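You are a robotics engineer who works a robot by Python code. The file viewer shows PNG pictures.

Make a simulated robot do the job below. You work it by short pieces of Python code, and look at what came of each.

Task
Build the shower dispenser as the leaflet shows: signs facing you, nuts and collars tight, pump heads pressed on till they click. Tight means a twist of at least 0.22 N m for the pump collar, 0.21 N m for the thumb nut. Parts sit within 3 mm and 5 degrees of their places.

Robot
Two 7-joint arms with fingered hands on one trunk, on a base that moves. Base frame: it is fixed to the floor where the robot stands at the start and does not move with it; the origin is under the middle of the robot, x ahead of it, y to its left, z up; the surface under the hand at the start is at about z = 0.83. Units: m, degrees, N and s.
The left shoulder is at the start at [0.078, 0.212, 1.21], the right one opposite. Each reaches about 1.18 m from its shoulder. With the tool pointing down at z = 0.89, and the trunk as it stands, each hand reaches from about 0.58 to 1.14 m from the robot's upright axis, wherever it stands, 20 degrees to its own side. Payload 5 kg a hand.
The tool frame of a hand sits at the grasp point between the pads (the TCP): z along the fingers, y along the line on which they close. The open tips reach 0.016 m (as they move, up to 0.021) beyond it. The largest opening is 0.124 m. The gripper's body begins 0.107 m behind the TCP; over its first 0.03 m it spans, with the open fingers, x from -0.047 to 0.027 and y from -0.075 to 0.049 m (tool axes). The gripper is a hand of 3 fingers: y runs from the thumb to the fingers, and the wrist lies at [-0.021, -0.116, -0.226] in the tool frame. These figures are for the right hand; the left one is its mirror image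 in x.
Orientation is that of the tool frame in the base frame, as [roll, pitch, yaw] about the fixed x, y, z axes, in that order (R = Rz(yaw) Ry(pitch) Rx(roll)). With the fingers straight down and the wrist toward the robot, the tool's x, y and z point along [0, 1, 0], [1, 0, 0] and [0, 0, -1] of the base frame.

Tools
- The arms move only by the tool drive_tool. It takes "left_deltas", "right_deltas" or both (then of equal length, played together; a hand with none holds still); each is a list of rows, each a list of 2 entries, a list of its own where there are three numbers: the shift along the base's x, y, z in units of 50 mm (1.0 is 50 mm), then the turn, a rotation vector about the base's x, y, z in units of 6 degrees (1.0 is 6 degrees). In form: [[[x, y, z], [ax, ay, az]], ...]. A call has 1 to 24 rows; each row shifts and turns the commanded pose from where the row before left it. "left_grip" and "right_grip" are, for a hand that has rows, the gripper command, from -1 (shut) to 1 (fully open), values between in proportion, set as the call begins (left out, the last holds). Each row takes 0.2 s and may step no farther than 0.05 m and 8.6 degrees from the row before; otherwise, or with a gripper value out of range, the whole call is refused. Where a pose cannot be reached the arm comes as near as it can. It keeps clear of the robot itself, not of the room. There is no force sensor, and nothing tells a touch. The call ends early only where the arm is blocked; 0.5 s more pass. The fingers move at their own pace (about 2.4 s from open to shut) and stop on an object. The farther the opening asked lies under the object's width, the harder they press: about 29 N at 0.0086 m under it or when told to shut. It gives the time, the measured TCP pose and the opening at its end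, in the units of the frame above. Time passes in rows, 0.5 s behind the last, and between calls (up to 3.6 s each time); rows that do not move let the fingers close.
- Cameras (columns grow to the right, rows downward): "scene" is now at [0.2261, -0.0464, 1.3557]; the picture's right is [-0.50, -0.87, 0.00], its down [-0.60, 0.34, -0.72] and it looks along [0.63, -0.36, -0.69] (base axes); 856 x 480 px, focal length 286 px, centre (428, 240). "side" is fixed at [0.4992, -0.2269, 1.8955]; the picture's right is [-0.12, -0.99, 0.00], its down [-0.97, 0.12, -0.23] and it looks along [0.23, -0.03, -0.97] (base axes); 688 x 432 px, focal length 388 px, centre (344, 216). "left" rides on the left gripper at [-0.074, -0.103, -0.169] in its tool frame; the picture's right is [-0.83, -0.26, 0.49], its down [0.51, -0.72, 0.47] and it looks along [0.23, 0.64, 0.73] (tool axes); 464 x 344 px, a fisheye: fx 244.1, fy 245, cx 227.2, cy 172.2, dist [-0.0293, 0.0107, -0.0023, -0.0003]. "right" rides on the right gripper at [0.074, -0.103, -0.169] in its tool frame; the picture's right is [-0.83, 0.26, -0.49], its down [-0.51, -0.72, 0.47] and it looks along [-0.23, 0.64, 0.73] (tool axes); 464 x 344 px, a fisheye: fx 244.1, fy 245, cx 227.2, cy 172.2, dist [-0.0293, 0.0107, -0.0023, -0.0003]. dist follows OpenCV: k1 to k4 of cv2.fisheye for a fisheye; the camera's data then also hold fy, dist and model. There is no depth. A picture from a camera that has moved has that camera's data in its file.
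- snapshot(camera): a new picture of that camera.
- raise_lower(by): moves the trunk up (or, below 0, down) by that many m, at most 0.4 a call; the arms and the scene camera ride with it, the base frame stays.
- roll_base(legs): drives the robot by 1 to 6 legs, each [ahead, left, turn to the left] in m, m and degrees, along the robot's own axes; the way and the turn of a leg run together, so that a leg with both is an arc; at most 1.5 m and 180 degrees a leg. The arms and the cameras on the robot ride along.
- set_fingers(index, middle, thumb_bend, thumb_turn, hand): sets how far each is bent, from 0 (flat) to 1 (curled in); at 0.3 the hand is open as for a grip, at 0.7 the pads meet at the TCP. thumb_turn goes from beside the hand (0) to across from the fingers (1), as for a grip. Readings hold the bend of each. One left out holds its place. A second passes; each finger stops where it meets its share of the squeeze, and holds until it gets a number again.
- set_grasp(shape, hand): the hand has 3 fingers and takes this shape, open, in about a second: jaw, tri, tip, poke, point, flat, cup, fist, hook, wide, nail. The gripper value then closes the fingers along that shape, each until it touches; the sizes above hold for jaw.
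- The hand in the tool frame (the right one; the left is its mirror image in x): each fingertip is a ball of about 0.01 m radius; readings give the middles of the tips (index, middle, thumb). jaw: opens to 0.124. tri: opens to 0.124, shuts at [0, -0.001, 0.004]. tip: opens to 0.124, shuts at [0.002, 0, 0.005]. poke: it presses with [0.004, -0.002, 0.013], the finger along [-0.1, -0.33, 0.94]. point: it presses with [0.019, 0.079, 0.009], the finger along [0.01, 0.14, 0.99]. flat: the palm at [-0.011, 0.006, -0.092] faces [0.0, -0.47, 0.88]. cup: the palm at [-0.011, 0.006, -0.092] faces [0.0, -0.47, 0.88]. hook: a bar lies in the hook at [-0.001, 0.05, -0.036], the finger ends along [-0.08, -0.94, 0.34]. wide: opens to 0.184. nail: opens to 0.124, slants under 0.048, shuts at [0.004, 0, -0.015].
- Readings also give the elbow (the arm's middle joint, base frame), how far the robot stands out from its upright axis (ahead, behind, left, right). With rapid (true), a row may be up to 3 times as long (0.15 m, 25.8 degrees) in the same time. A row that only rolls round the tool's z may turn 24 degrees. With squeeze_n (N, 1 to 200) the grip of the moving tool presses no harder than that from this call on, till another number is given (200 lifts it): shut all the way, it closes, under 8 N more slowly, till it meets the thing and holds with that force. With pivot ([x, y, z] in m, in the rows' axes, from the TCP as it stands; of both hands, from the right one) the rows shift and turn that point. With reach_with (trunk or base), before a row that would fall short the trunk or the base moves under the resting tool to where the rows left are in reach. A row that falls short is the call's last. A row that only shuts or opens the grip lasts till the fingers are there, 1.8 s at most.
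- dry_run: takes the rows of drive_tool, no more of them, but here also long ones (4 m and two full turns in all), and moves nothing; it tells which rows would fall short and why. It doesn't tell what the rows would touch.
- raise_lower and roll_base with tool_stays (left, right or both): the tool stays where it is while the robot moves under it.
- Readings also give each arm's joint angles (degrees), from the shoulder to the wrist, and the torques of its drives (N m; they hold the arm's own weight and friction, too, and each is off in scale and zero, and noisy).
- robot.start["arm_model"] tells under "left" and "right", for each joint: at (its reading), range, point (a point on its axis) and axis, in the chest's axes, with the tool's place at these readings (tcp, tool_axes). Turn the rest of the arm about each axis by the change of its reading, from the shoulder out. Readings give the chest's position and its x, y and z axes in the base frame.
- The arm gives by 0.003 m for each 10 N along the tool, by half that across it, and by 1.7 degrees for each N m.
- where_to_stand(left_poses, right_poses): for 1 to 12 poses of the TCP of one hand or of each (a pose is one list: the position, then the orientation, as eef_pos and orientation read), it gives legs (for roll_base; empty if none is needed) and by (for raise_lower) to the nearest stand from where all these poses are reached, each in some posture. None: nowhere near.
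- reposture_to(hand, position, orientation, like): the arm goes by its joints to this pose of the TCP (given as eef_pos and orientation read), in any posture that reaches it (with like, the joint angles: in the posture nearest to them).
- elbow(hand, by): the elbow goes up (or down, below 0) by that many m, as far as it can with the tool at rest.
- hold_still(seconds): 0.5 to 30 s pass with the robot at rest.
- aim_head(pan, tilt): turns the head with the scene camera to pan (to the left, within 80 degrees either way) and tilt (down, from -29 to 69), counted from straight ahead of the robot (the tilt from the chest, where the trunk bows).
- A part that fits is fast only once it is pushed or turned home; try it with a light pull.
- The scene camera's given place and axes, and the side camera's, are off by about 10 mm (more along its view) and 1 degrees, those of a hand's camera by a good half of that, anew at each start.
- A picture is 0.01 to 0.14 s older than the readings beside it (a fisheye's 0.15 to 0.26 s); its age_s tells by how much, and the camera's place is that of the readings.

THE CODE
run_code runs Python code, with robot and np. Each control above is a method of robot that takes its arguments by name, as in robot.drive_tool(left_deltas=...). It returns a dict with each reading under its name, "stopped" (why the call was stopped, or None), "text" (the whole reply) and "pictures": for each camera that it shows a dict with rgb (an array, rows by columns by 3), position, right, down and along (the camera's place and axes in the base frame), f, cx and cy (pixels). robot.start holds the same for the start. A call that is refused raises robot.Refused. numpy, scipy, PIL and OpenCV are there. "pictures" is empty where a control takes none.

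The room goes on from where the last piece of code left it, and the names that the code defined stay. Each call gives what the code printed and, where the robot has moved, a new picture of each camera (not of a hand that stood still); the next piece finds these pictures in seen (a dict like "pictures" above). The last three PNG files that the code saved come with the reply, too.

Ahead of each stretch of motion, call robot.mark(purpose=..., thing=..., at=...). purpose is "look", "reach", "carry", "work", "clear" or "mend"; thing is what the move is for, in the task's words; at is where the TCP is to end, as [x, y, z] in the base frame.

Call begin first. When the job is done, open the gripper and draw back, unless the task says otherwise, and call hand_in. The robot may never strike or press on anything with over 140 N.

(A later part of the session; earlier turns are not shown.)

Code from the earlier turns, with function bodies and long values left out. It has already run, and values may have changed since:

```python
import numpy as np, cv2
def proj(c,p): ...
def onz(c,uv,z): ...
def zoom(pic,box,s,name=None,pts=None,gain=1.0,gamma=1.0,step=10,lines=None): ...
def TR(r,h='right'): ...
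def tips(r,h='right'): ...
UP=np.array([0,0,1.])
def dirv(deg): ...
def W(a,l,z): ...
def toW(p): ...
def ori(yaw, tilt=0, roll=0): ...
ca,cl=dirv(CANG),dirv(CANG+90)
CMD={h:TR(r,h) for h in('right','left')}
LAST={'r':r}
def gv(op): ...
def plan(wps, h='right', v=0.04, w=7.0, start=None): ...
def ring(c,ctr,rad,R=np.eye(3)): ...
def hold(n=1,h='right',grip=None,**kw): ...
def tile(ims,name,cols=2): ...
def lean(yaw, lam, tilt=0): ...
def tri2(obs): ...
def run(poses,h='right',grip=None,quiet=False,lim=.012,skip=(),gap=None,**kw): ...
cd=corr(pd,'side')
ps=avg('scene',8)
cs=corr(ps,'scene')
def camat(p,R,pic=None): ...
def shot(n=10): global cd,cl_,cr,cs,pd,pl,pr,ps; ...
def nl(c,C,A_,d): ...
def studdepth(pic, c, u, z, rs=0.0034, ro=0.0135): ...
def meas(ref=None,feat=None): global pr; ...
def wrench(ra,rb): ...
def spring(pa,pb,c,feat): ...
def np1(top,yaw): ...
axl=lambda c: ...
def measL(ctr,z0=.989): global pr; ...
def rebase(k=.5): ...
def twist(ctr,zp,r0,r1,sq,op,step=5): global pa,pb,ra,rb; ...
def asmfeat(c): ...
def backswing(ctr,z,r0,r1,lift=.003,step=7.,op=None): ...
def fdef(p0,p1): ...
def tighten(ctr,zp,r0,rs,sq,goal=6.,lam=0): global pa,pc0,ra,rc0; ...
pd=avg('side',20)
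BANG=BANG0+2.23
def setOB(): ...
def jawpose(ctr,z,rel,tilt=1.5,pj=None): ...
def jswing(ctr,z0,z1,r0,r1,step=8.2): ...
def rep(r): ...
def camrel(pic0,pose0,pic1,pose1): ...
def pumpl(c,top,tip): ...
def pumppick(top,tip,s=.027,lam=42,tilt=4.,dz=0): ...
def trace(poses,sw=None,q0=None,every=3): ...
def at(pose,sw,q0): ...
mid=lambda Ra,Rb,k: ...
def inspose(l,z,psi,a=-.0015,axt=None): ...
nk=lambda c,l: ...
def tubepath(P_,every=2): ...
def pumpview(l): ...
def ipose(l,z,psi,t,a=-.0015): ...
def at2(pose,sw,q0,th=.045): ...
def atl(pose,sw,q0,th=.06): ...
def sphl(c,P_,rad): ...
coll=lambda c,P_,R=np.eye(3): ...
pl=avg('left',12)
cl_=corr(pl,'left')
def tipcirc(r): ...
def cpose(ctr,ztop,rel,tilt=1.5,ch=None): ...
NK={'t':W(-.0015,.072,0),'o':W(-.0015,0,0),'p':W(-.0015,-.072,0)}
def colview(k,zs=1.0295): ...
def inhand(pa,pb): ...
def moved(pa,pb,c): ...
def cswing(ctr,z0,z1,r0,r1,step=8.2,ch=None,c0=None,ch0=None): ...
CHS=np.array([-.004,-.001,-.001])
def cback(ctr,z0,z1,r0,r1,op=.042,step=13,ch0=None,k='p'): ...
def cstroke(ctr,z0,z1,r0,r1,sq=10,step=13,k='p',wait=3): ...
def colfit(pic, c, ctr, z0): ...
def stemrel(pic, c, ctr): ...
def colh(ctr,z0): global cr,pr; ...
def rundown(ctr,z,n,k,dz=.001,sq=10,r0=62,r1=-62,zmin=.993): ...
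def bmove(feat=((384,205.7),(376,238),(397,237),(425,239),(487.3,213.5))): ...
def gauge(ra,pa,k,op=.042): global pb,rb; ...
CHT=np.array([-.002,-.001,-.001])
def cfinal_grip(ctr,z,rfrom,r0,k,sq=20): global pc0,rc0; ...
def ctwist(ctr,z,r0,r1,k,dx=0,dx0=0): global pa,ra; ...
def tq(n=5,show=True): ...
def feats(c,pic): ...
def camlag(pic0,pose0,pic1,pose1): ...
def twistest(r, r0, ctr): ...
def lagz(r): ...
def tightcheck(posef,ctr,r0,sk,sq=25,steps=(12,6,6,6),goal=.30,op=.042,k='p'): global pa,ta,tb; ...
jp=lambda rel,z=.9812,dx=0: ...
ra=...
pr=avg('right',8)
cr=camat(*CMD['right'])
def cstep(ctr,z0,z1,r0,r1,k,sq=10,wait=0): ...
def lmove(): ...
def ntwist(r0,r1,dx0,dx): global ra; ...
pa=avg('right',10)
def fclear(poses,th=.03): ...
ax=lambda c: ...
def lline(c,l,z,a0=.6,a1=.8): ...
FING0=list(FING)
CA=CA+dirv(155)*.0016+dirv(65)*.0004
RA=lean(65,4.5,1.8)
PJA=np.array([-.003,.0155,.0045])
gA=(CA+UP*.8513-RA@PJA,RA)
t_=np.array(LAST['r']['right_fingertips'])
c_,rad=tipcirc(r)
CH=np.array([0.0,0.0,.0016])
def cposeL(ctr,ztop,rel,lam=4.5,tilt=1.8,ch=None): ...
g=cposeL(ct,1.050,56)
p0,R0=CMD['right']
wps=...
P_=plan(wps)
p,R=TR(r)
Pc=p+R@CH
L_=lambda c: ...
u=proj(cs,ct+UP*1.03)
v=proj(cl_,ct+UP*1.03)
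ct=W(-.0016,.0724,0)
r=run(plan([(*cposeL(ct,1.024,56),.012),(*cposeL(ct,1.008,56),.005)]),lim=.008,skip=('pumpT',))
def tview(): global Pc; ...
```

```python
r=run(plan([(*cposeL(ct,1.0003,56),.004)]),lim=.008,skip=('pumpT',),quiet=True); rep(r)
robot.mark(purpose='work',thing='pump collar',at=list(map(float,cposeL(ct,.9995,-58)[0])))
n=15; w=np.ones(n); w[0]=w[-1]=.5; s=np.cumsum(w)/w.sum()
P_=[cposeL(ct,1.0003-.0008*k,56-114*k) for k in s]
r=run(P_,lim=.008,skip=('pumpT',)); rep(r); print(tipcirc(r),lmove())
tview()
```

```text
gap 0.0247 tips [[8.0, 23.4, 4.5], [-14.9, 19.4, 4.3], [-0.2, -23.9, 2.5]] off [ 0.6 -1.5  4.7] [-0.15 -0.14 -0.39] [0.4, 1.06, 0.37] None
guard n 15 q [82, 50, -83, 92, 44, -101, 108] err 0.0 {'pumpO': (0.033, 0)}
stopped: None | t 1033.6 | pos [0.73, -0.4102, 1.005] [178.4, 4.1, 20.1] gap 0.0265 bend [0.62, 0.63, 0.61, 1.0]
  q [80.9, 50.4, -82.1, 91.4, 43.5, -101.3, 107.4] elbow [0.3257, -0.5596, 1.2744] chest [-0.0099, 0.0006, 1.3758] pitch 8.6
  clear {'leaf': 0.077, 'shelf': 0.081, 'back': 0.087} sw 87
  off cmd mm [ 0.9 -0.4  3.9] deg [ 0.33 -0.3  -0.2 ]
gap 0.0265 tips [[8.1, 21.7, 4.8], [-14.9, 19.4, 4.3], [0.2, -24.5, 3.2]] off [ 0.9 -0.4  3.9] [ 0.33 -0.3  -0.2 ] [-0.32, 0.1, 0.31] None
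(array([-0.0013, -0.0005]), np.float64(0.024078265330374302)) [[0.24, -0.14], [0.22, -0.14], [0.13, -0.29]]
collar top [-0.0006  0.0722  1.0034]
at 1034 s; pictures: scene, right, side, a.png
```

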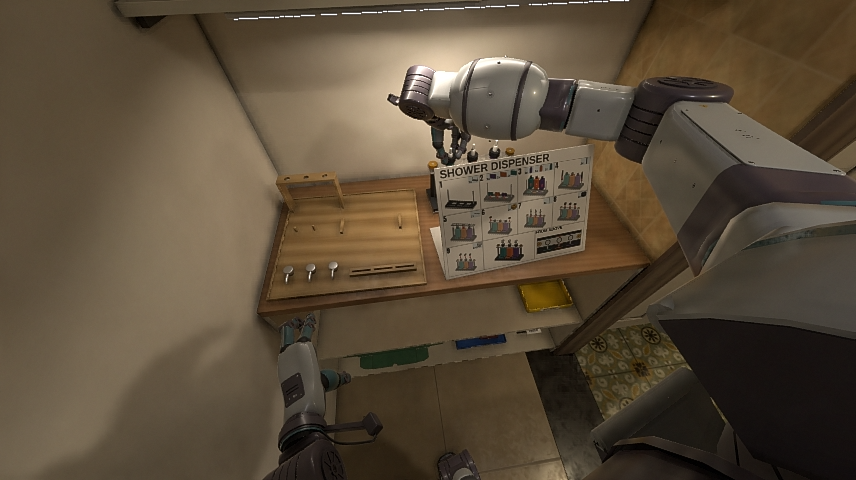

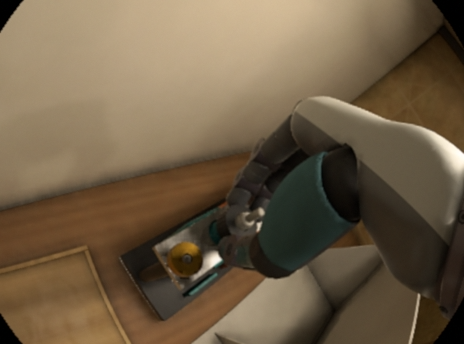

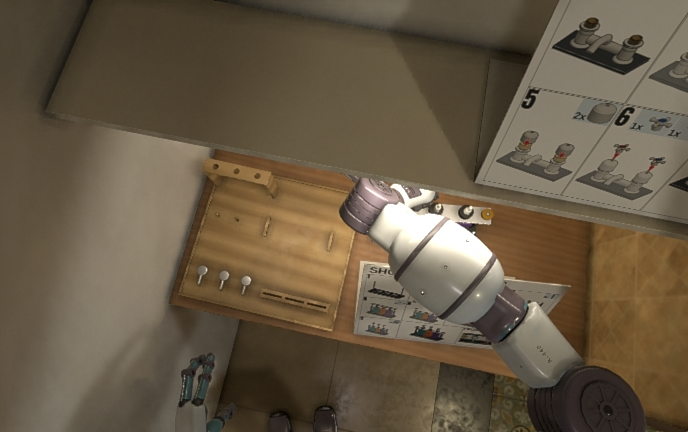

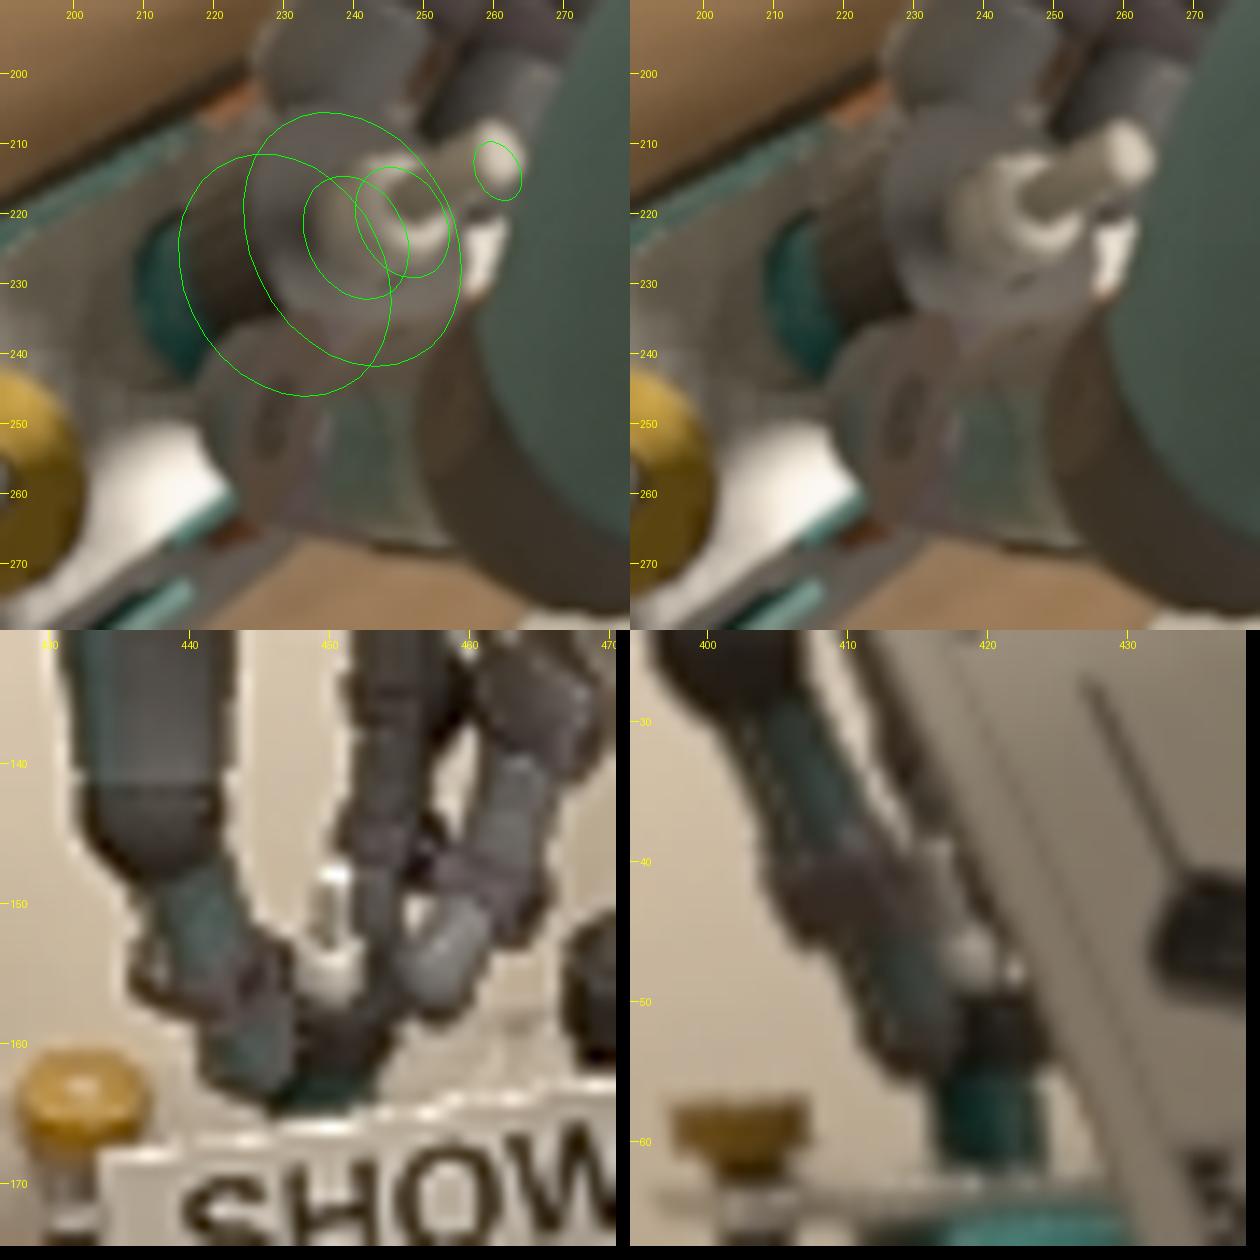

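```python
cen=W(-.0014,.0726,0)
robot.mark(purpose='work',thing='pump collar',at=list(map(float,cpose(cen,.995,-60,ch=CHS)[0])))
n=10; w=np.ones(n); w[0]=w[-1]=.5; s=np.cumsum(w)/w.sum()
P_=[CMD['right']]+[cposeL(ct+(cen-ct)*k,.9995+.003*k,-58+110*k,lam=4.5*(1-k),tilt=1.8-.3*k,ch=CH+(CHS-CH)*k) for k in s]
r=run(P_,grip=gv(.042),quiet=True,rapid=True,lim=.008,skip=('pumpT',)); rep(r); colh(cen,1.003)
z,stop=rundown(cen,1.0025,4,'t',r0=52,r1=-60,zmin=.995); print(z,stop,lmove())
```

```text
gap 0.042 tips [[8.3, 29.8, 4.9], [-14.9, 31.0, 5.9], [-0.1, -32.6, 3.0]] off [ 0.6  1.2 -0. ] [ 0.14 -0.01  0.07] [0.86, 1.35, 0.38] None
collar {'hole': np.float64(1.0008), 'rim': np.float64(1.0009)} foot 0.9674 rim-foot 0.0335
t 1040.6 thumb x 0.5 gap 0.0237 off [ 2.7 -1.5  0.5] lag 0.07 [-0.25, -0.16, 0.22] collar {'hole': np.float64(1.0013), 'rim': np.float64(1.0013)} foot 0.9683 rim-foot 0.0330
t 1048.1 thumb x -0.2 gap 0.0239 off [ 1.8 -0.8  0.4] lag 0.17 [-0.35, 0.2, 0.23] collar {'hole': np.float64(0.9997), 'rim': np.float64(0.9994)} foot 0.9677 rim-foot 0.0317
t 1055.6 thumb x -1.4 gap 0.0207 off [ 1.7 -1.   1.5] lag 0.17 [-0.05, 0.25, 0.19] collar {'hole': np.float64(0.9981), 'rim': np.float64(0.9979)} foot 0.9675 rim-foot 0.0304
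t 1063.6 thumb x 0.7 gap 0.0221 off [ 0.6 -0.3  2.7] lag -0.03 [-0.07, -0.01, 0.17] collar {'hole': np.float64(0.9984), 'rim': np.float64(0.9985)} foot 0.9683 rim-foot 0.0302
0.9985000000000002 False [[0.08, -0.16], [0.12, -0.15], [-0.13, -0.29]]
at 1067 s; pictures: scene, right, side
```

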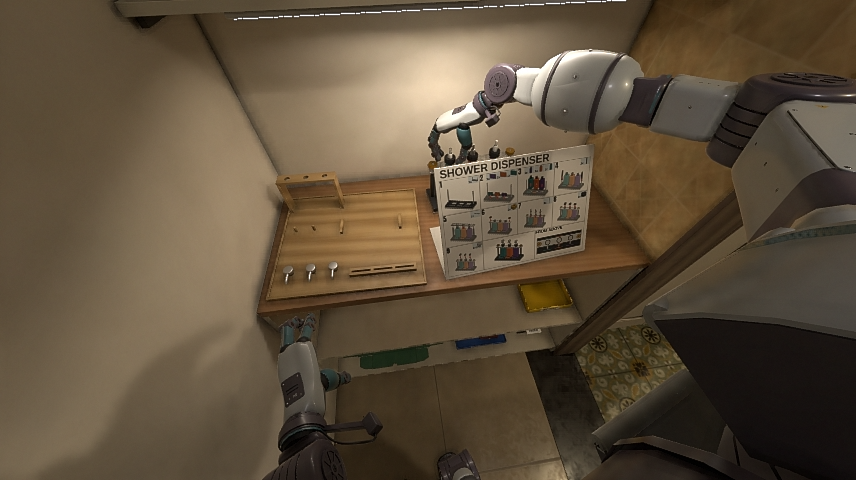

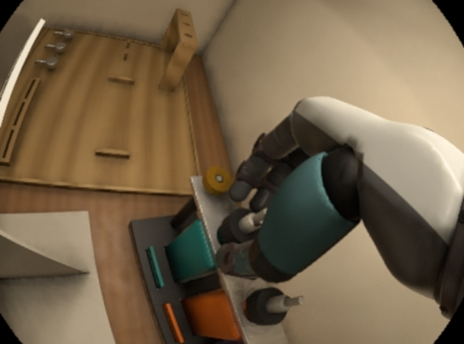

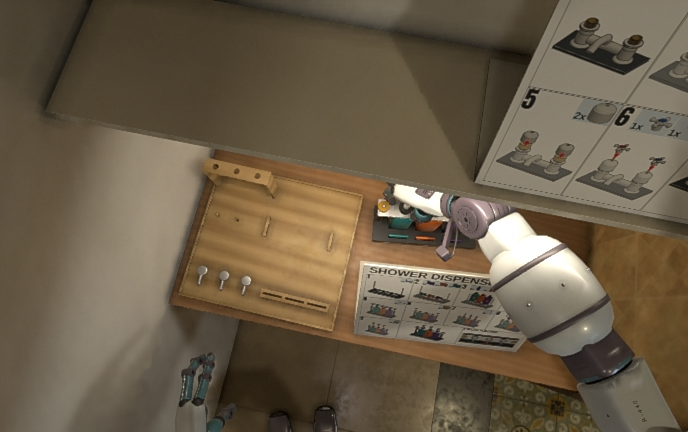

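```python
z,stop=rundown(cen,z,4,'t',r0=52,r1=-60,zmin=.995); print(z,stop,lmove())
```

```text
t 1071.1 thumb x -1.0 gap 0.0243 off [ 1.7 -0.7  2.1] lag -0.13 [-0.43, -0.01, 0.21] collar {'hole': np.float64(0.9969), 'rim': np.float64(0.9963)} foot 0.9679 rim-foot 0.0284
t 1079.2 thumb x -0.2 gap 0.0245 off [ 1.9 -0.5  3.1] lag -0.03 [-0.67, 0.2, 0.26] collar {'hole': np.float64(0.9953), 'rim': np.float64(0.9948)} foot 0.9678 rim-foot 0.0270
t 1087.4 thumb x 0.9 gap 0.0243 off [ 2.9 -0.7  2.6] lag -0.13 [-0.31, -0.19, 0.14] collar {'hole': np.float64(0.9951), 'rim': np.float64(0.9947)} foot 0.9676 rim-foot 0.0271
t 1094.8 thumb x -0.3 gap 0.0255 off [ 1.4 -0.2  2.6] lag -0.03 [-0.8, -0.03, 0.16] collar {'hole': np.float64(0.9953), 'rim': np.float64(0.993)} foot 0.9673 rim-foot 0.0257
0.995 False [[0.04, -0.35], [0.33, -0.19], [-0.19, -0.35]]
at 1099 s; pictures: scene, side
```

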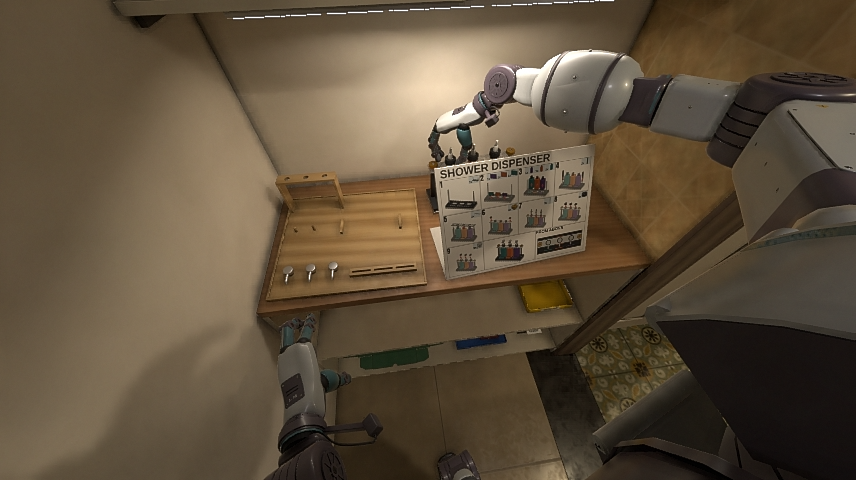

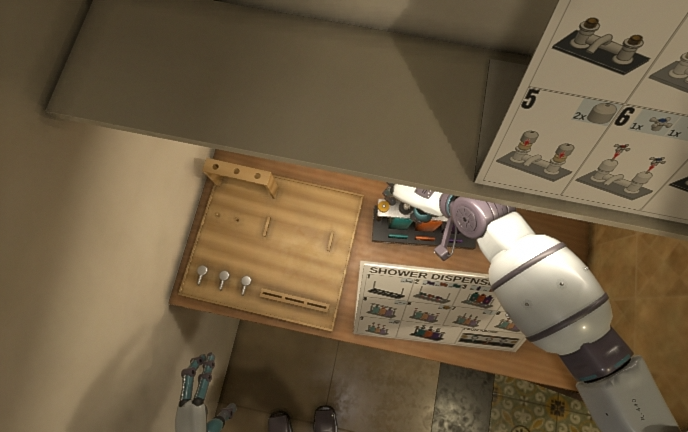

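```python
def cfeel(ctr,k,rels,z0=.9955):
    z=z0
    for i,(a_,b_) in enumerate(zip(rels[:-1],rels[1:])):
        r,t,dg=cstep(ctr,z,z-.0003,a_,b_,k,wait=3 if i==0 else 0); z-=.0003
        if t[2,0]<-2.0 or dg>.4 or t[2,0]>3 or np.linalg.norm(TR(r)[0]-CMD['right'][0])>.0048 or r['right_finger_gap']<.018: print('resistance at',b_); return b_,True
    return b_,False
rel,hit=cfeel(cen,'t',[52,15,-22,-60]); print(lmove())
```

```text
rel 15 t 1101.4 tips x [  8.9 -15.5  -0.4] gap 0.0255 off [ 0.8 -0.6  0.1] lag -0.13 [-0.26, 1.32, 0.36]
rel -22 t 1103.1 tips x [  8.9 -16.1   1.5] gap 0.0252 off [ 1.2 -1.3  1.1] lag 0.07 [-0.81, 0.6, 0.38]
rel -60 t 1104.7 tips x [  8.9 -16.    0.1] gap 0.0243 off [1.9 0.5 1.4] lag -0.03 [-0.14, -0.39, 0.19]
[[0.22, -0.18], [0.26, -0.11], [0.15, -0.26]]
at 1105 s; pictures: scene, right, side
```

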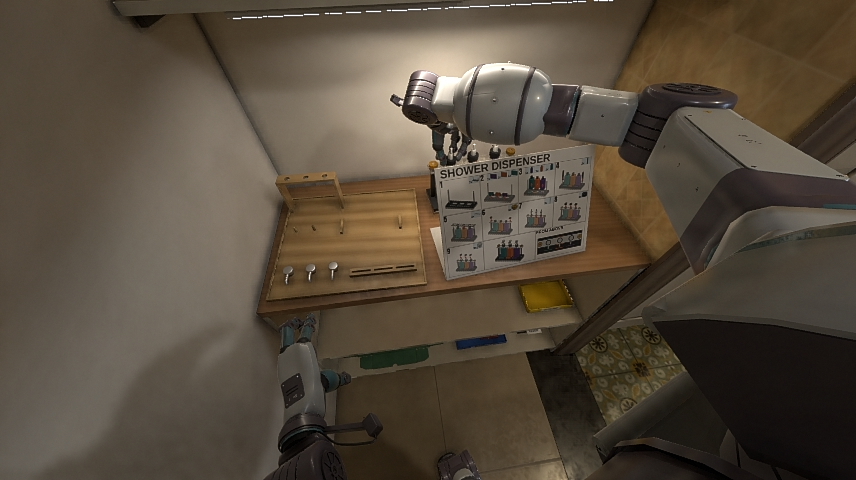

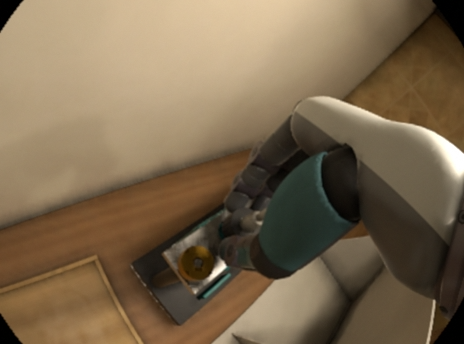

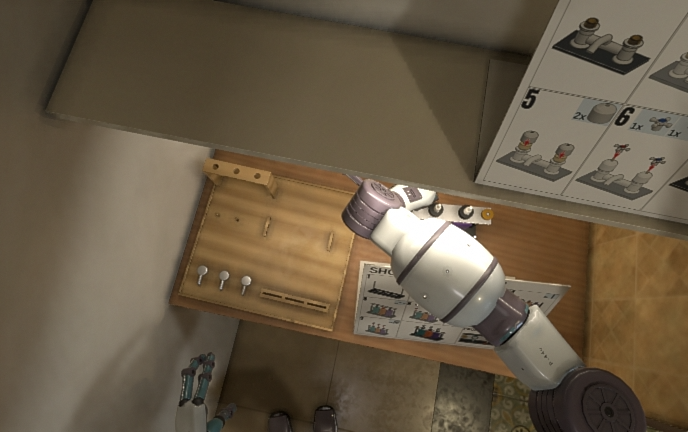

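```python
r=cback(cen,.9946,.995,-60,52,k='t'); colh(cen,.995)
rel,hit=cfeel(cen,'t',[52,20,2,-14,-30],z0=.995); print(lmove())
```

```text
collar {'hole': np.float64(0.9943), 'rim': np.float64(0.9941)} foot 0.9682 rim-foot 0.0259
rel 20 t 1111.2 tips x [  9.  -15.2   1. ] gap 0.0247 off [1.4 1.  0.6] lag 0.17 [-0.71, 0.85, 0.17]
rel 2 t 1112.4 tips x [  8.6 -15.7   1. ] gap 0.0239 off [2.9 4.6 1.7] lag 0.07 [-1.14, -0.54, 0.11]
resistance at 2
[[0.52, -0.11], [0.47, -0.03], [0.32, -0.14]]
at 1112 s; pictures: scene, right, side
```

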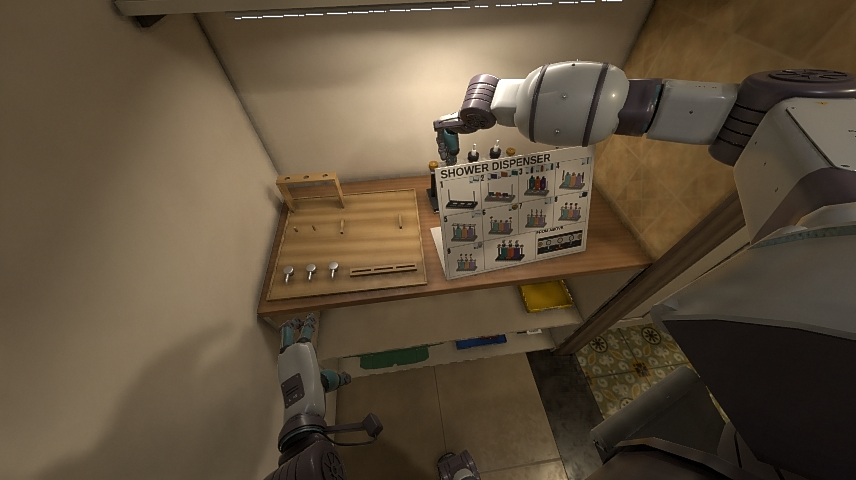

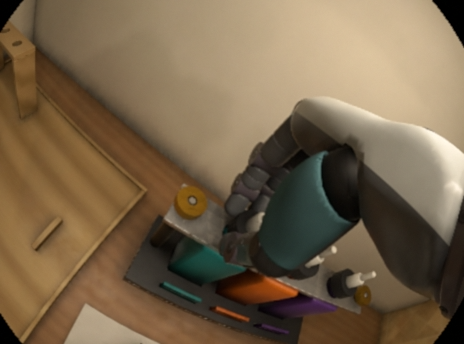

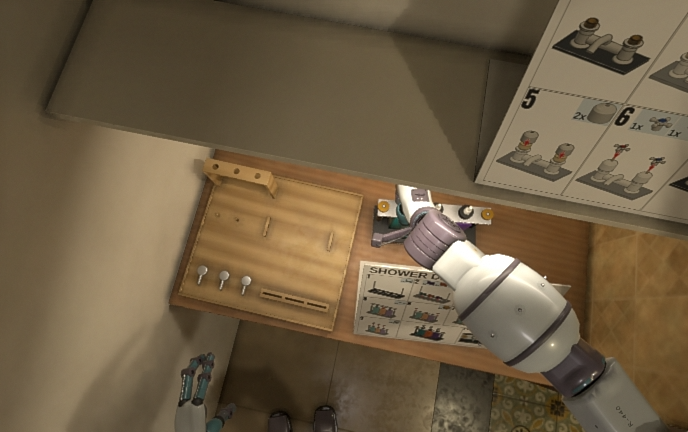

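```python
P_=[CMD['right']]*2+cswing(cen,.9944,.995,2,15,step=6,ch=CHT,ch0=CHS)
r=run(P_,grip=gv(.042),quiet=True,lim=.008,skip=('pumpT',)); rep(r); colh(cen,.995); print(bmove(),lmove())
cr=camat(*TR(r)); zoom(pr,(180,180,290,280),7,'a.png',lines=coll(cr,cen+UP*.9935)+[ring(cr,cen+UP*1.0295,.0035)],gamma=.65)
rc0=hold(1,grip=-1,squeeze_n=25,quiet=True,skip=('pumpT',)); rep(rc0); print(tipcirc(rc0))
t0=tq(1)
ctwist(cen,.995,15,8,'t',dx=.0006,dx0=0); print(twistest(ra,t0,cen)[0])
if ra['right_joint torques'][6]<.6 and ra['right_fingertips'][2][0]<.002 and np.linalg.norm(TR(ra)[0]-CMD['right'][0])<.004:
    ctwist(cen,.995,8,1,'t',dx=.0012,dx0=.0006); print(twistest(ra,t0,cen)[0])
```

```text
gap 0.0418 tips [[7.8, 31.4, 5.2], [-16.5, 30.2, 4.8], [0.3, -32.6, 3.9]] off [ 0.3 -0.3  1. ] [ 0.12 -0.29 -0.13] [-0.04, 1.31, 0.37] None
collar {'hole': np.float64(0.9951), 'rim': np.float64(0.9952)} foot 0.9696 rim-foot 0.0256
[[0.19, 0.02], [0.19, -0.05], None, None, [-0.01, 0.08]] [[0.02, 0.08], [0.0, 0.06], [-0.16, 0.06]]
gap 0.0262 tips [[9.1, 23.2, 4.4], [-16.2, 21.4, 4.9], [-0.4, -22.8, 3.1]] off [ 0.4 -0.4  0.7] [ 0.22 -0.29 -0.13] [-0.32, 1.42, 0.42] None
(array([-0.0021,  0.0015]), np.float64(0.024383682869497877))
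tau [33.76 10.16 14.24  1.21 -0.18  1.31  0.32] sd [0. 0. 0. 0. 0. 0. 0.] q [ 82.1  66.6 -87.2  98.2  56.8 -46.2  41.2] sd [0. 0. 0. 0. 0. 0. 0.] tips x [  9.  -16.2  -0.4] [0.63, 0.62, 0.62, 1.0] 1116.8
gap 0.0249 tips [[8.9, 20.8, 3.8], [-16.2, 21.4, 4.9], [-1.2, -22.0, 3.2]] off [ 1.3  0.1 -0.2] [ 0.1  -0.01 -0.03] [-0.27, 1.19, 0.48] None
(array([-0.0041,  0.0013]), np.float64(0.023464520858519362)) [[0.2, 0.03], None, None, None, [-0.02, 0.04]]
dtau567 [-0.09 -0.12  0.16] F(tool) [-0.4  0.4 -0.2] twist 0.22
gap 0.0233 tips [[8.3, 20.3, 4.5], [-16.0, 22.7, 4.7], [-3.5, -22.0, 3.2]] off [ 1.  -0.1 -0.1] [0.21 0.06 0.17] [-0.39, 0.87, 0.56] None
(array([-0.0058,  0.0014]), np.float64(0.023561571175011075)) [[0.17, 0.05], None, None, None, [-0.0, 0.08]]
dtau567 [-0.21 -0.44  0.24] F(tool) [-1.3  0.7  0.4] twist 0.37
at 1119 s; pictures: scene, right, side, a.png
```

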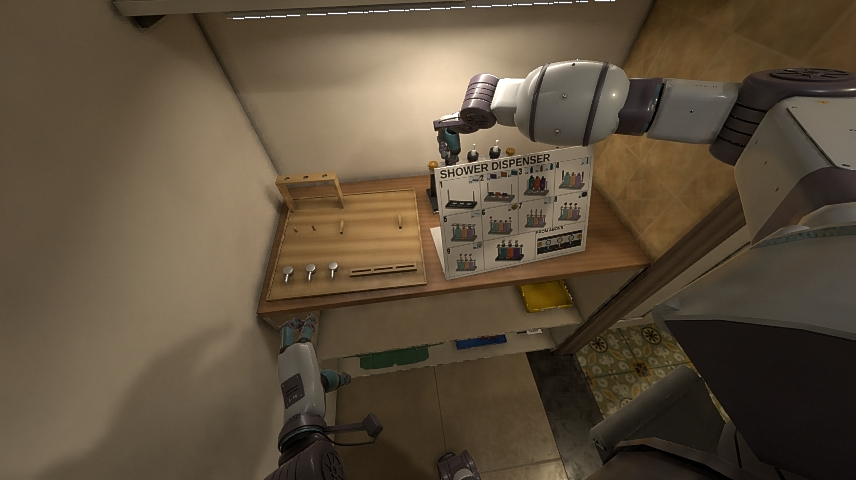

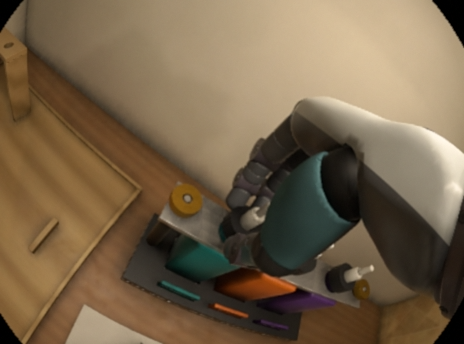

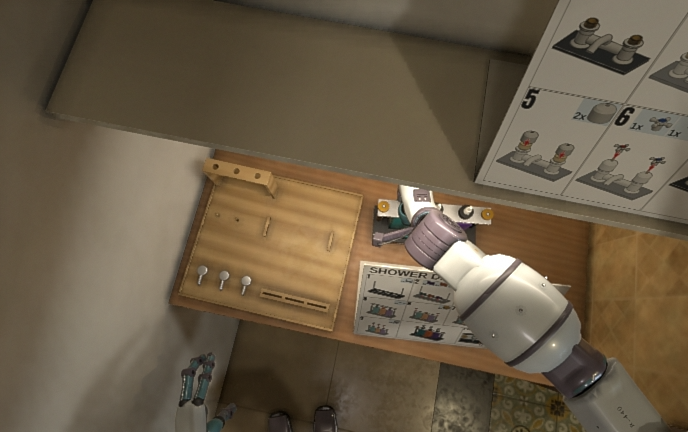

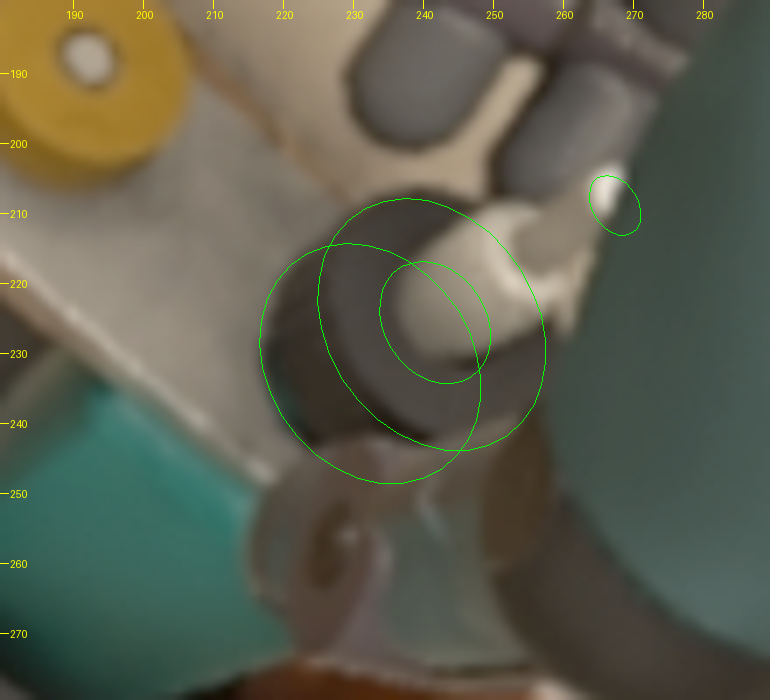

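```python
ctwist(cen,.995,1,-6,'t',dx=.0017,dx0=.0012); print(twistest(ra,t0,cen)[0])
ta=ra
gauge(ta,pa,'t'); tb=tq(1); rep(tb); print(twistest(ta,tb,cen)[0]); print(bmove(),lmove())
```

```text
gap 0.0227 tips [[8.3, 20.3, 4.5], [-16.0, 22.7, 4.7], [-3.5, -22.7, 3.7]] off [-0.7 -0.3  0.3] [0.22 0.04 0.57] [-0.63, 0.82, 0.6] None
(array([-0.0059,  0.0011]), np.float64(0.023886518063268802)) [[0.16, 0.06], None, None, None, [-0.02, 0.04]]
dtau567 [-0.45 -0.49  0.28] F(tool) [-1.6  1.6 -0.1] twist 0.42
dtau [-0.29  0.56  0.97 -1.05 -0.03 -0.08  0.26] F [ 0.7 -0.1  0.1] Mz -0.31 +- 0.10
n 15 pnp [ 0.4 -1.4  0.4] [-0.01  0.01 -1.62] res [ 0.  -0.1 -0.  -0.2  0.1  0.2  0.2 -0.1 -0.1  0.1 -0.2  0.1  0.  -0.2 -0.1  0.   0.3  0.3 -0.5  0.  -0.2 -0.2  0.2  0.2  0.3  0.1  0.  -0.  -0.
 -0.2]
spring-back: camera -1.62, joints -0.72 deg
tau [33.09 10.43 13.6   1.94 -0.62  0.94  0.3 ] sd [0. 0. 0. 0. 0. 0. 0.] q [ 81.6  64.  -86.4 100.7  44.5 -60.6  67.8] sd [0. 0. 0. 0. 0. 0. 0.] tips x [  9.2 -14.7  -0.5] [0.57, 0.56, 0.56, 1.0] 1121.6
gap 0.0435 tips [[9.2, 29.2, 5.2], [-14.7, 30.1, 4.5], [-0.5, -32.0, 4.3]] off [-0.8 -0.5  0.5] [ 0.13  0.07 -0.13] [-0.62, 0.94, 0.3] None
dtau567 [-0.01 -0.12  0.3 ] F(tool) [ 0.1  0.6 -0.2] twist 0.37
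[[0.17, 0.05], None, None, None, [-0.02, 0.04]] [[0.11, 0.04], [0.02, 0.0], [-0.31, -0.1]]
at 1122 s; pictures: scene, right, side
```

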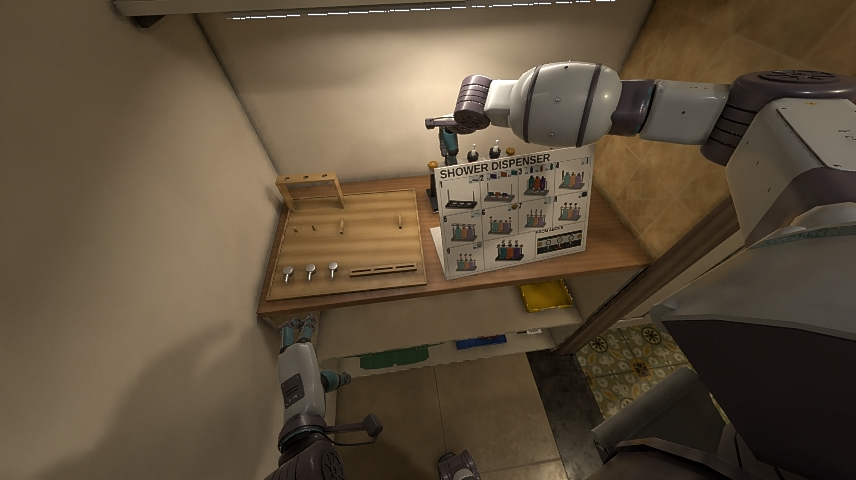

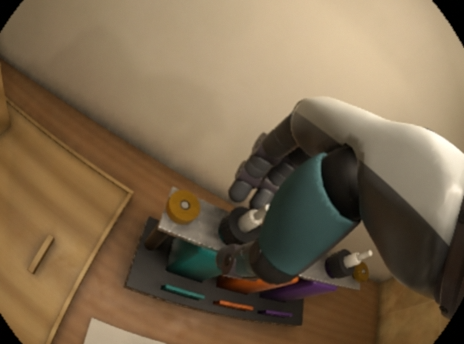

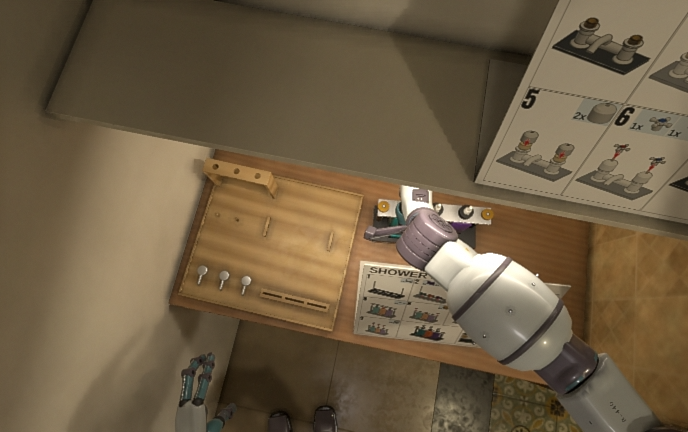

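```python
shot(24)
tile([zoom(ps,(435,200,595,285),9,gamma=.9,step=20)],'a.png')
tile([zoom(pd,(190,258,262,302),11,gamma=1),zoom(ps,(275,252,347,296),11,gamma=1),zoom(pl,(205,145,295,190),9,gamma=1)],'b.png')
zoom(pd,(350,260,520,350),9,'c.png',gamma=.9,step=20)
```

```text
at 1122 s; pictures: a.png, b.png, c.png
```

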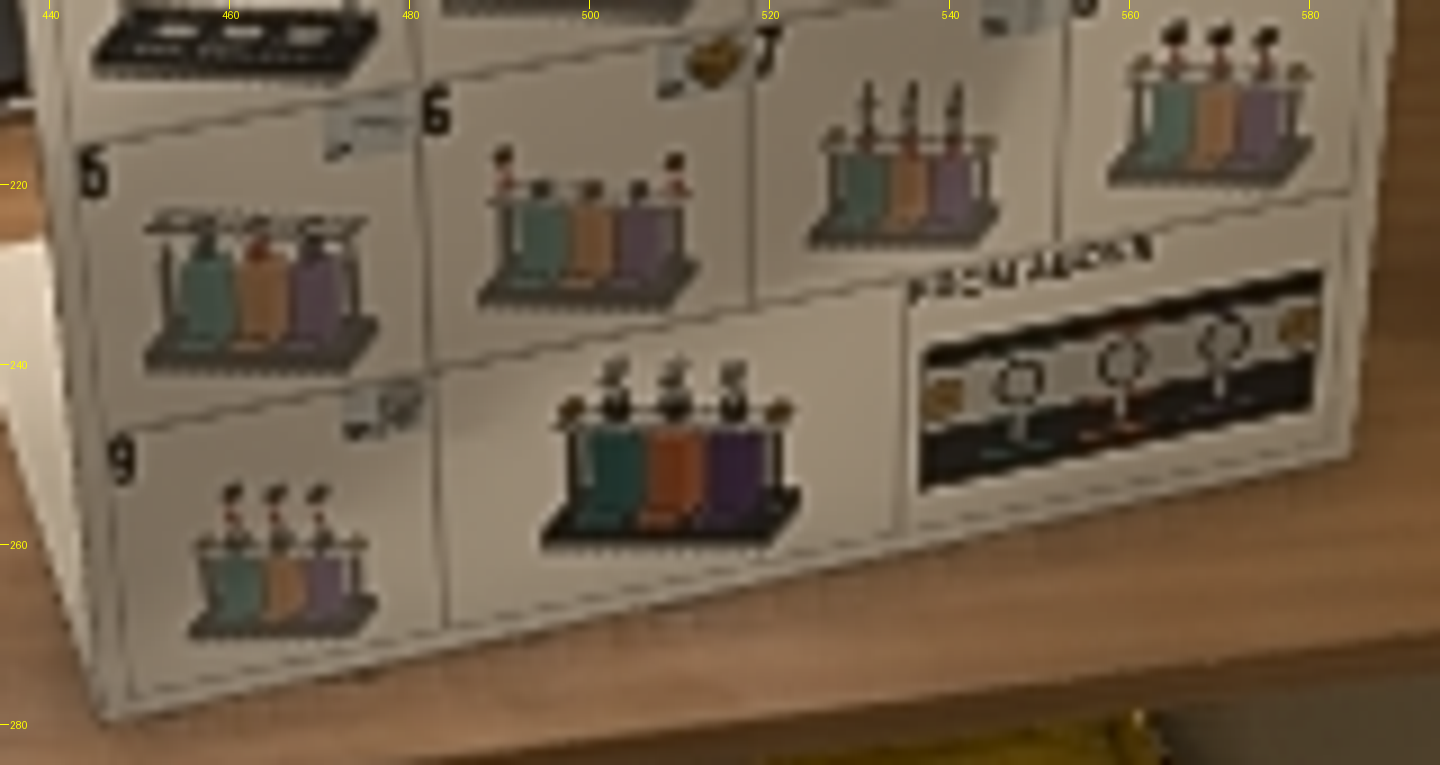

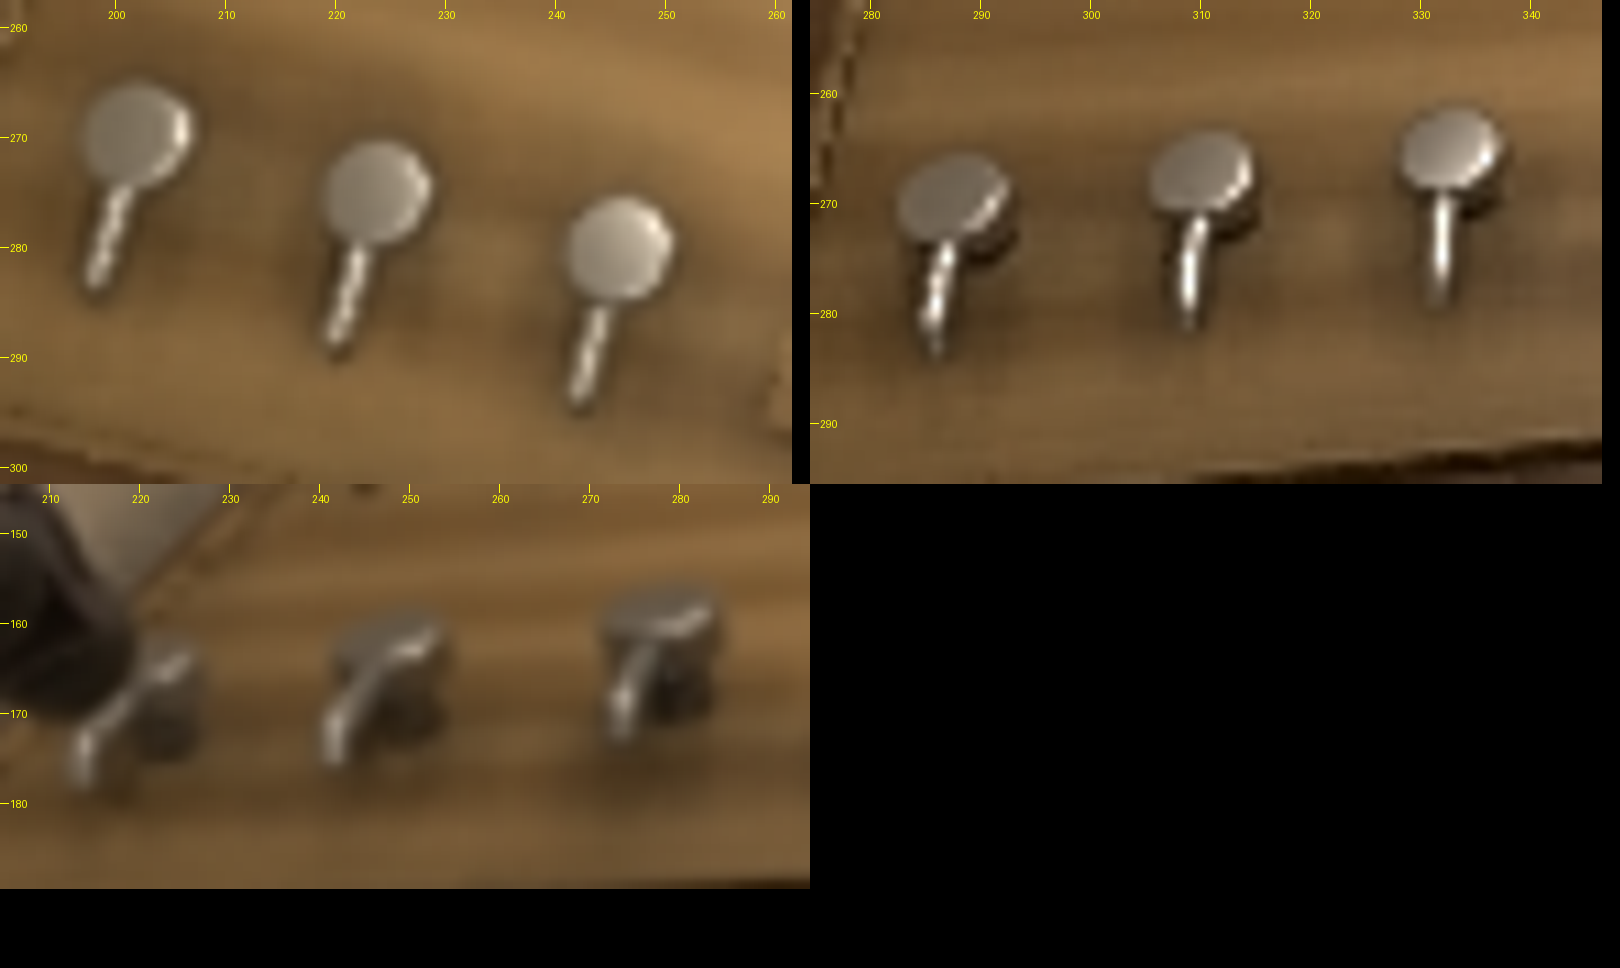

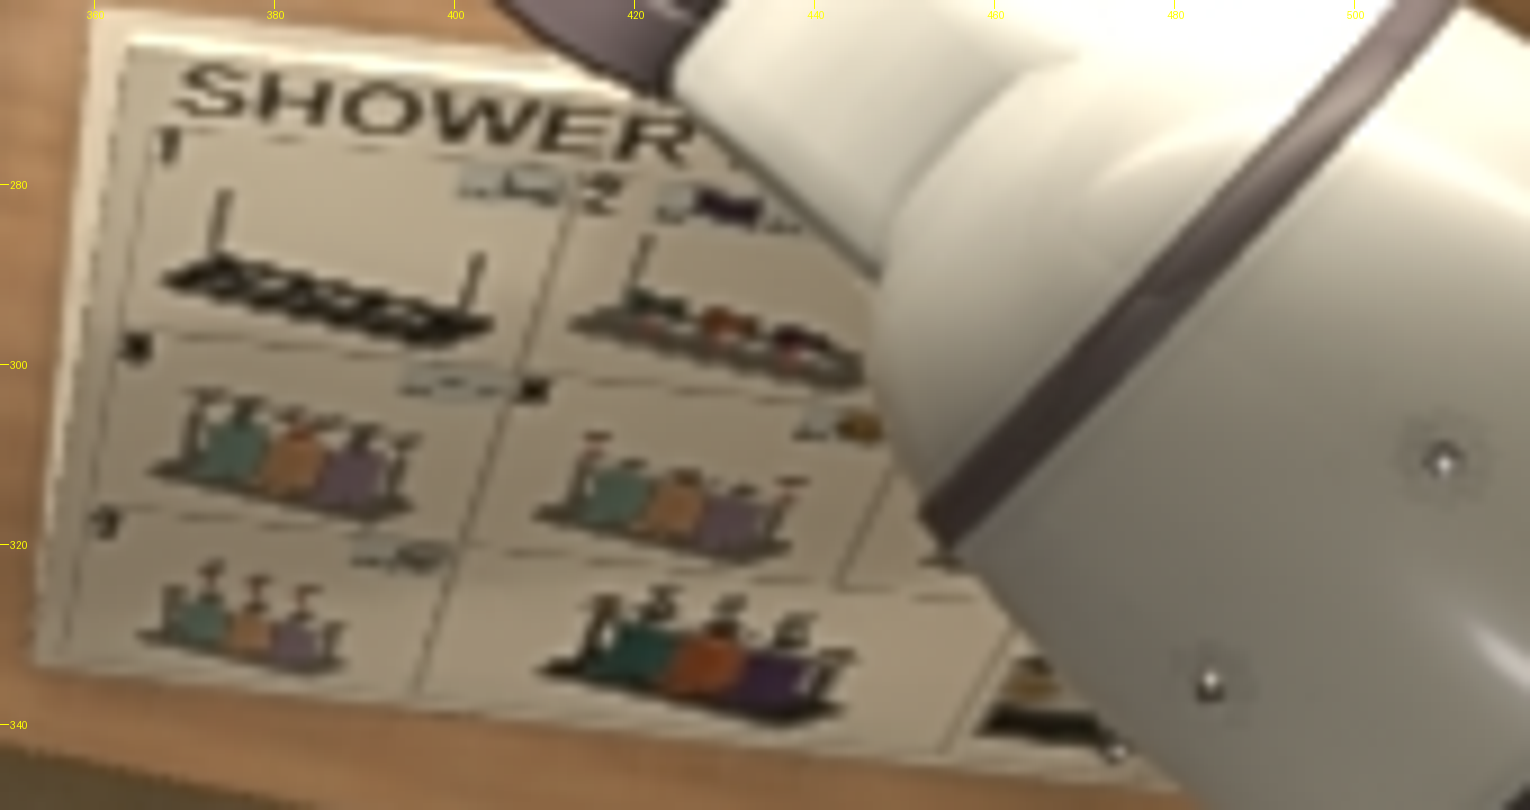

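```python
HD=[]
for ud,us in (((202,269.7),(287.6,269.4)),((223.7,274.9),(310,267.1)),((245.7,280.1),(332.6,264.9))):
    P,res=tri2([(cd,ud),(cs,us)]); print(P.round(4),res,onz(cd,ud,.859).round(4),onz(cs,us,.859).round(4)); HD.append((onz(cd,ud,.859)+onz(cs,us,.859))/2)
for ud,ut in (((202,269.7),(198.1,283.3)),((223.7,274.9),(220,288.3)),((245.7,280.1),(242,293.6))):
    d=onz(cd,ut,.856)-onz(cd,ud,.859); print('spout',np.degrees(np.arctan2(d[1],d[0])).round(1),np.linalg.norm(d[:2]).round(4))
q0=LAST['r']['right_joint angles']
for i,P in enumerate(HD):
    for psi in (25,35):
        for sw in (80,90,105):
            print(i+1,psi,sw,at2(jawpose(P,.855,psi-BANG),sw,q0))
for k in 'pot':
    for rel in (45,55):
        print(k,rel,at2(cpose(NK[k],1.06,rel,ch=CHS),92,q0))
```

```text
[0.6564 0.1226 0.86  ] [array([-0.1, -0. ]), array([ 0.2, -0. ])] [0.6565 0.1226 0.859 ] [0.6573 0.1232 0.859 ]
[0.6359 0.0665 0.8607] [array([-0.1, -0. ]), array([ 0.2, -0. ])] [0.636  0.0666 0.859 ] [0.6375 0.0673 0.859 ]
[0.6155 0.01   0.8606] [array([-0.1, -0. ]), array([ 0.1, -0. ])] [0.6156 0.0102 0.859 ] [0.6169 0.0104 0.859 ]
spout 160.1 0.0361
spout 160.1 0.0354
spout 159.7 0.0355
1 25 80 [ 72  22 -92  96  30 -60  63] e0 {'left': 0.033}
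1 25 90 [  80   21 -102   96   32  -56   71] e0 {'left': 0.033}
1 25 105 [  91   18 -116   96   34  -49   83] e0 {'left': 0.033}
1 35 80 [ 72  24 -91  95  35 -53  51] e0 {'left': 0.031}
1 35 90 [  80   23 -101   95   36  -49   59] e0 {'left': 0.03}
1 35 105 [  91   19 -115   95   37  -42   72] e0 {'left': 0.03}
2 25 80 [ 70  29 -90 102  29 -60  62] e0 {}
2 25 90 [  79   28 -101  102   30  -56   70] e0 {}
2 25 105 [  91   25 -116  102   31  -49   84] e0 {}
2 35 80 [ 70  30 -89 101  34 -53  49] e0 {}
2 35 90 [  79   30 -100  101   35  -48   58] e0 {}
2 35 105 [  90   26 -116  101   34  -42   72] e0 {}
3 25 80 [ 67  36 -88 108  28 -59  60] e0 {}
3 25 90 [  77   36 -100  108   28  -55   69] e0 {}
3 25 105 [  90   32 -117  108   28  -49   83] e0 {}
3 35 80 [ 67  38 -87 107  34 -52  47] e0 {}
3 35 90 [ 77  37 -99 107  34 -48  56] e0 {}
3 35 105 [  90   34 -116  107   31  -41   71] e0 {}
p 45 [ 84  74 -81  83 107 -50 -33] e0 {'shelf': 0.033}
p 55 [ 85  73 -82  79 115 -55 -48] e0 {'shelf': 0.032}
o 45 [ 86  72 -84  88 100 -47 -23] e0 {'shelf': 0.035}
o 55 [ 87  70 -85  84 110 -51 -39] e0 {'shelf': 0.033}
t 45 [ 88  68 -87  92  94 -46 -12] e0 {'shelf': 0.036}
t 55 [ 89  66 -87  88 104 -48 -29] e0 {'shelf': 0.034}
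at 1122 s; pictures: none, as the robot has not moved
```

```python
PSI=33.
H=HD[0]*[1,1,0]
g=jawpose(H,.8565,PSI-BANG)
robot.mark(purpose='reach',thing='pump head',at=list(map(float,g[0])))
p0,R0=CMD['right']
wps=[(p0+UP*.03,R0,.025),(W(-.005,.16,1.045),ori(BANG+3,1.5),.04),(np.array([.715,-.19,1.025]),ori(12,1.5),.045),(np.array([.665,.04,.96]),g[1],.045),(g[0]+UP*.05-cl*.006,g[1],.03),(g[0]+UP*.03-cl*.003,g[1],.018)]
P_=plan(wps); print(fclear(P_))
r=run(P_,grip=gv(.038),lim=.008); rep(r)
shot(16)
def headL(c,P,ang,R=np.eye(3)):
    d=dirv(ang); return [ring(c,P,.0125),ring(c,P-UP*.007,.0125),ring(c,P-UP*.021,.0085),[proj(c,P-UP*.004+d*s_) for s_ in (.0125,.036)]]
u=proj(cr,H+UP*.85); v=proj(cl_,HD[1])
tile([zoom(pr,(u[0]-45,u[1]-30,u[0]+45,u[1]+60),8,lines=headL(cr,H+UP*.86,160),gamma=.65),zoom(pr,(u[0]-45,u[1]-30,u[0]+45,u[1]+60),8,gamma=.65)],'a.png')
zoom(pr,(120,180,330,344),6,'b.png',gamma=.65)
```

```text
{'tealN': (0.015, 0), 'pumpT': (0.015, 0), 'left': (0.013, 17)}
guard n 18 q [76, 24, -93, 98, 36, -55, 55] err 0.0 {'left': (0.034, 17), 'pumpT': (0.029, 0)}
stopped: None | t 1125.5 | pos [0.656, 0.1221, 0.8921] [178.4, -0.2, 122.7] gap 0.0391 bend [0.58, 0.57, 0.57, 1.0]
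  q [76.6, 24.0, -93.5, 97.6, 36.5, -54.9, 55.9] elbow [0.4292, -0.3763, 1.2013] chest [-0.0083, 0.0, 1.3743] pitch 8.8
  clear {'leaf': 0.084, 'left': 0.033, 'top': 0.099} sw 83
  off cmd mm [ 1.8 -0.4  1.6] deg [ 0.22  0.02 -0.3 ]
gap 0.0391 tips [[7.9, 28.5, 5.5], [-15.8, 28.5, 5.4], [-0.1, -30.4, 3.1]] off [ 1.8 -0.4  1.6] [ 0.22  0.02 -0.3 ] [-0.52, 1.13, 0.28] None
at 1126 s; pictures: scene, right, side, a.png, b.png
```

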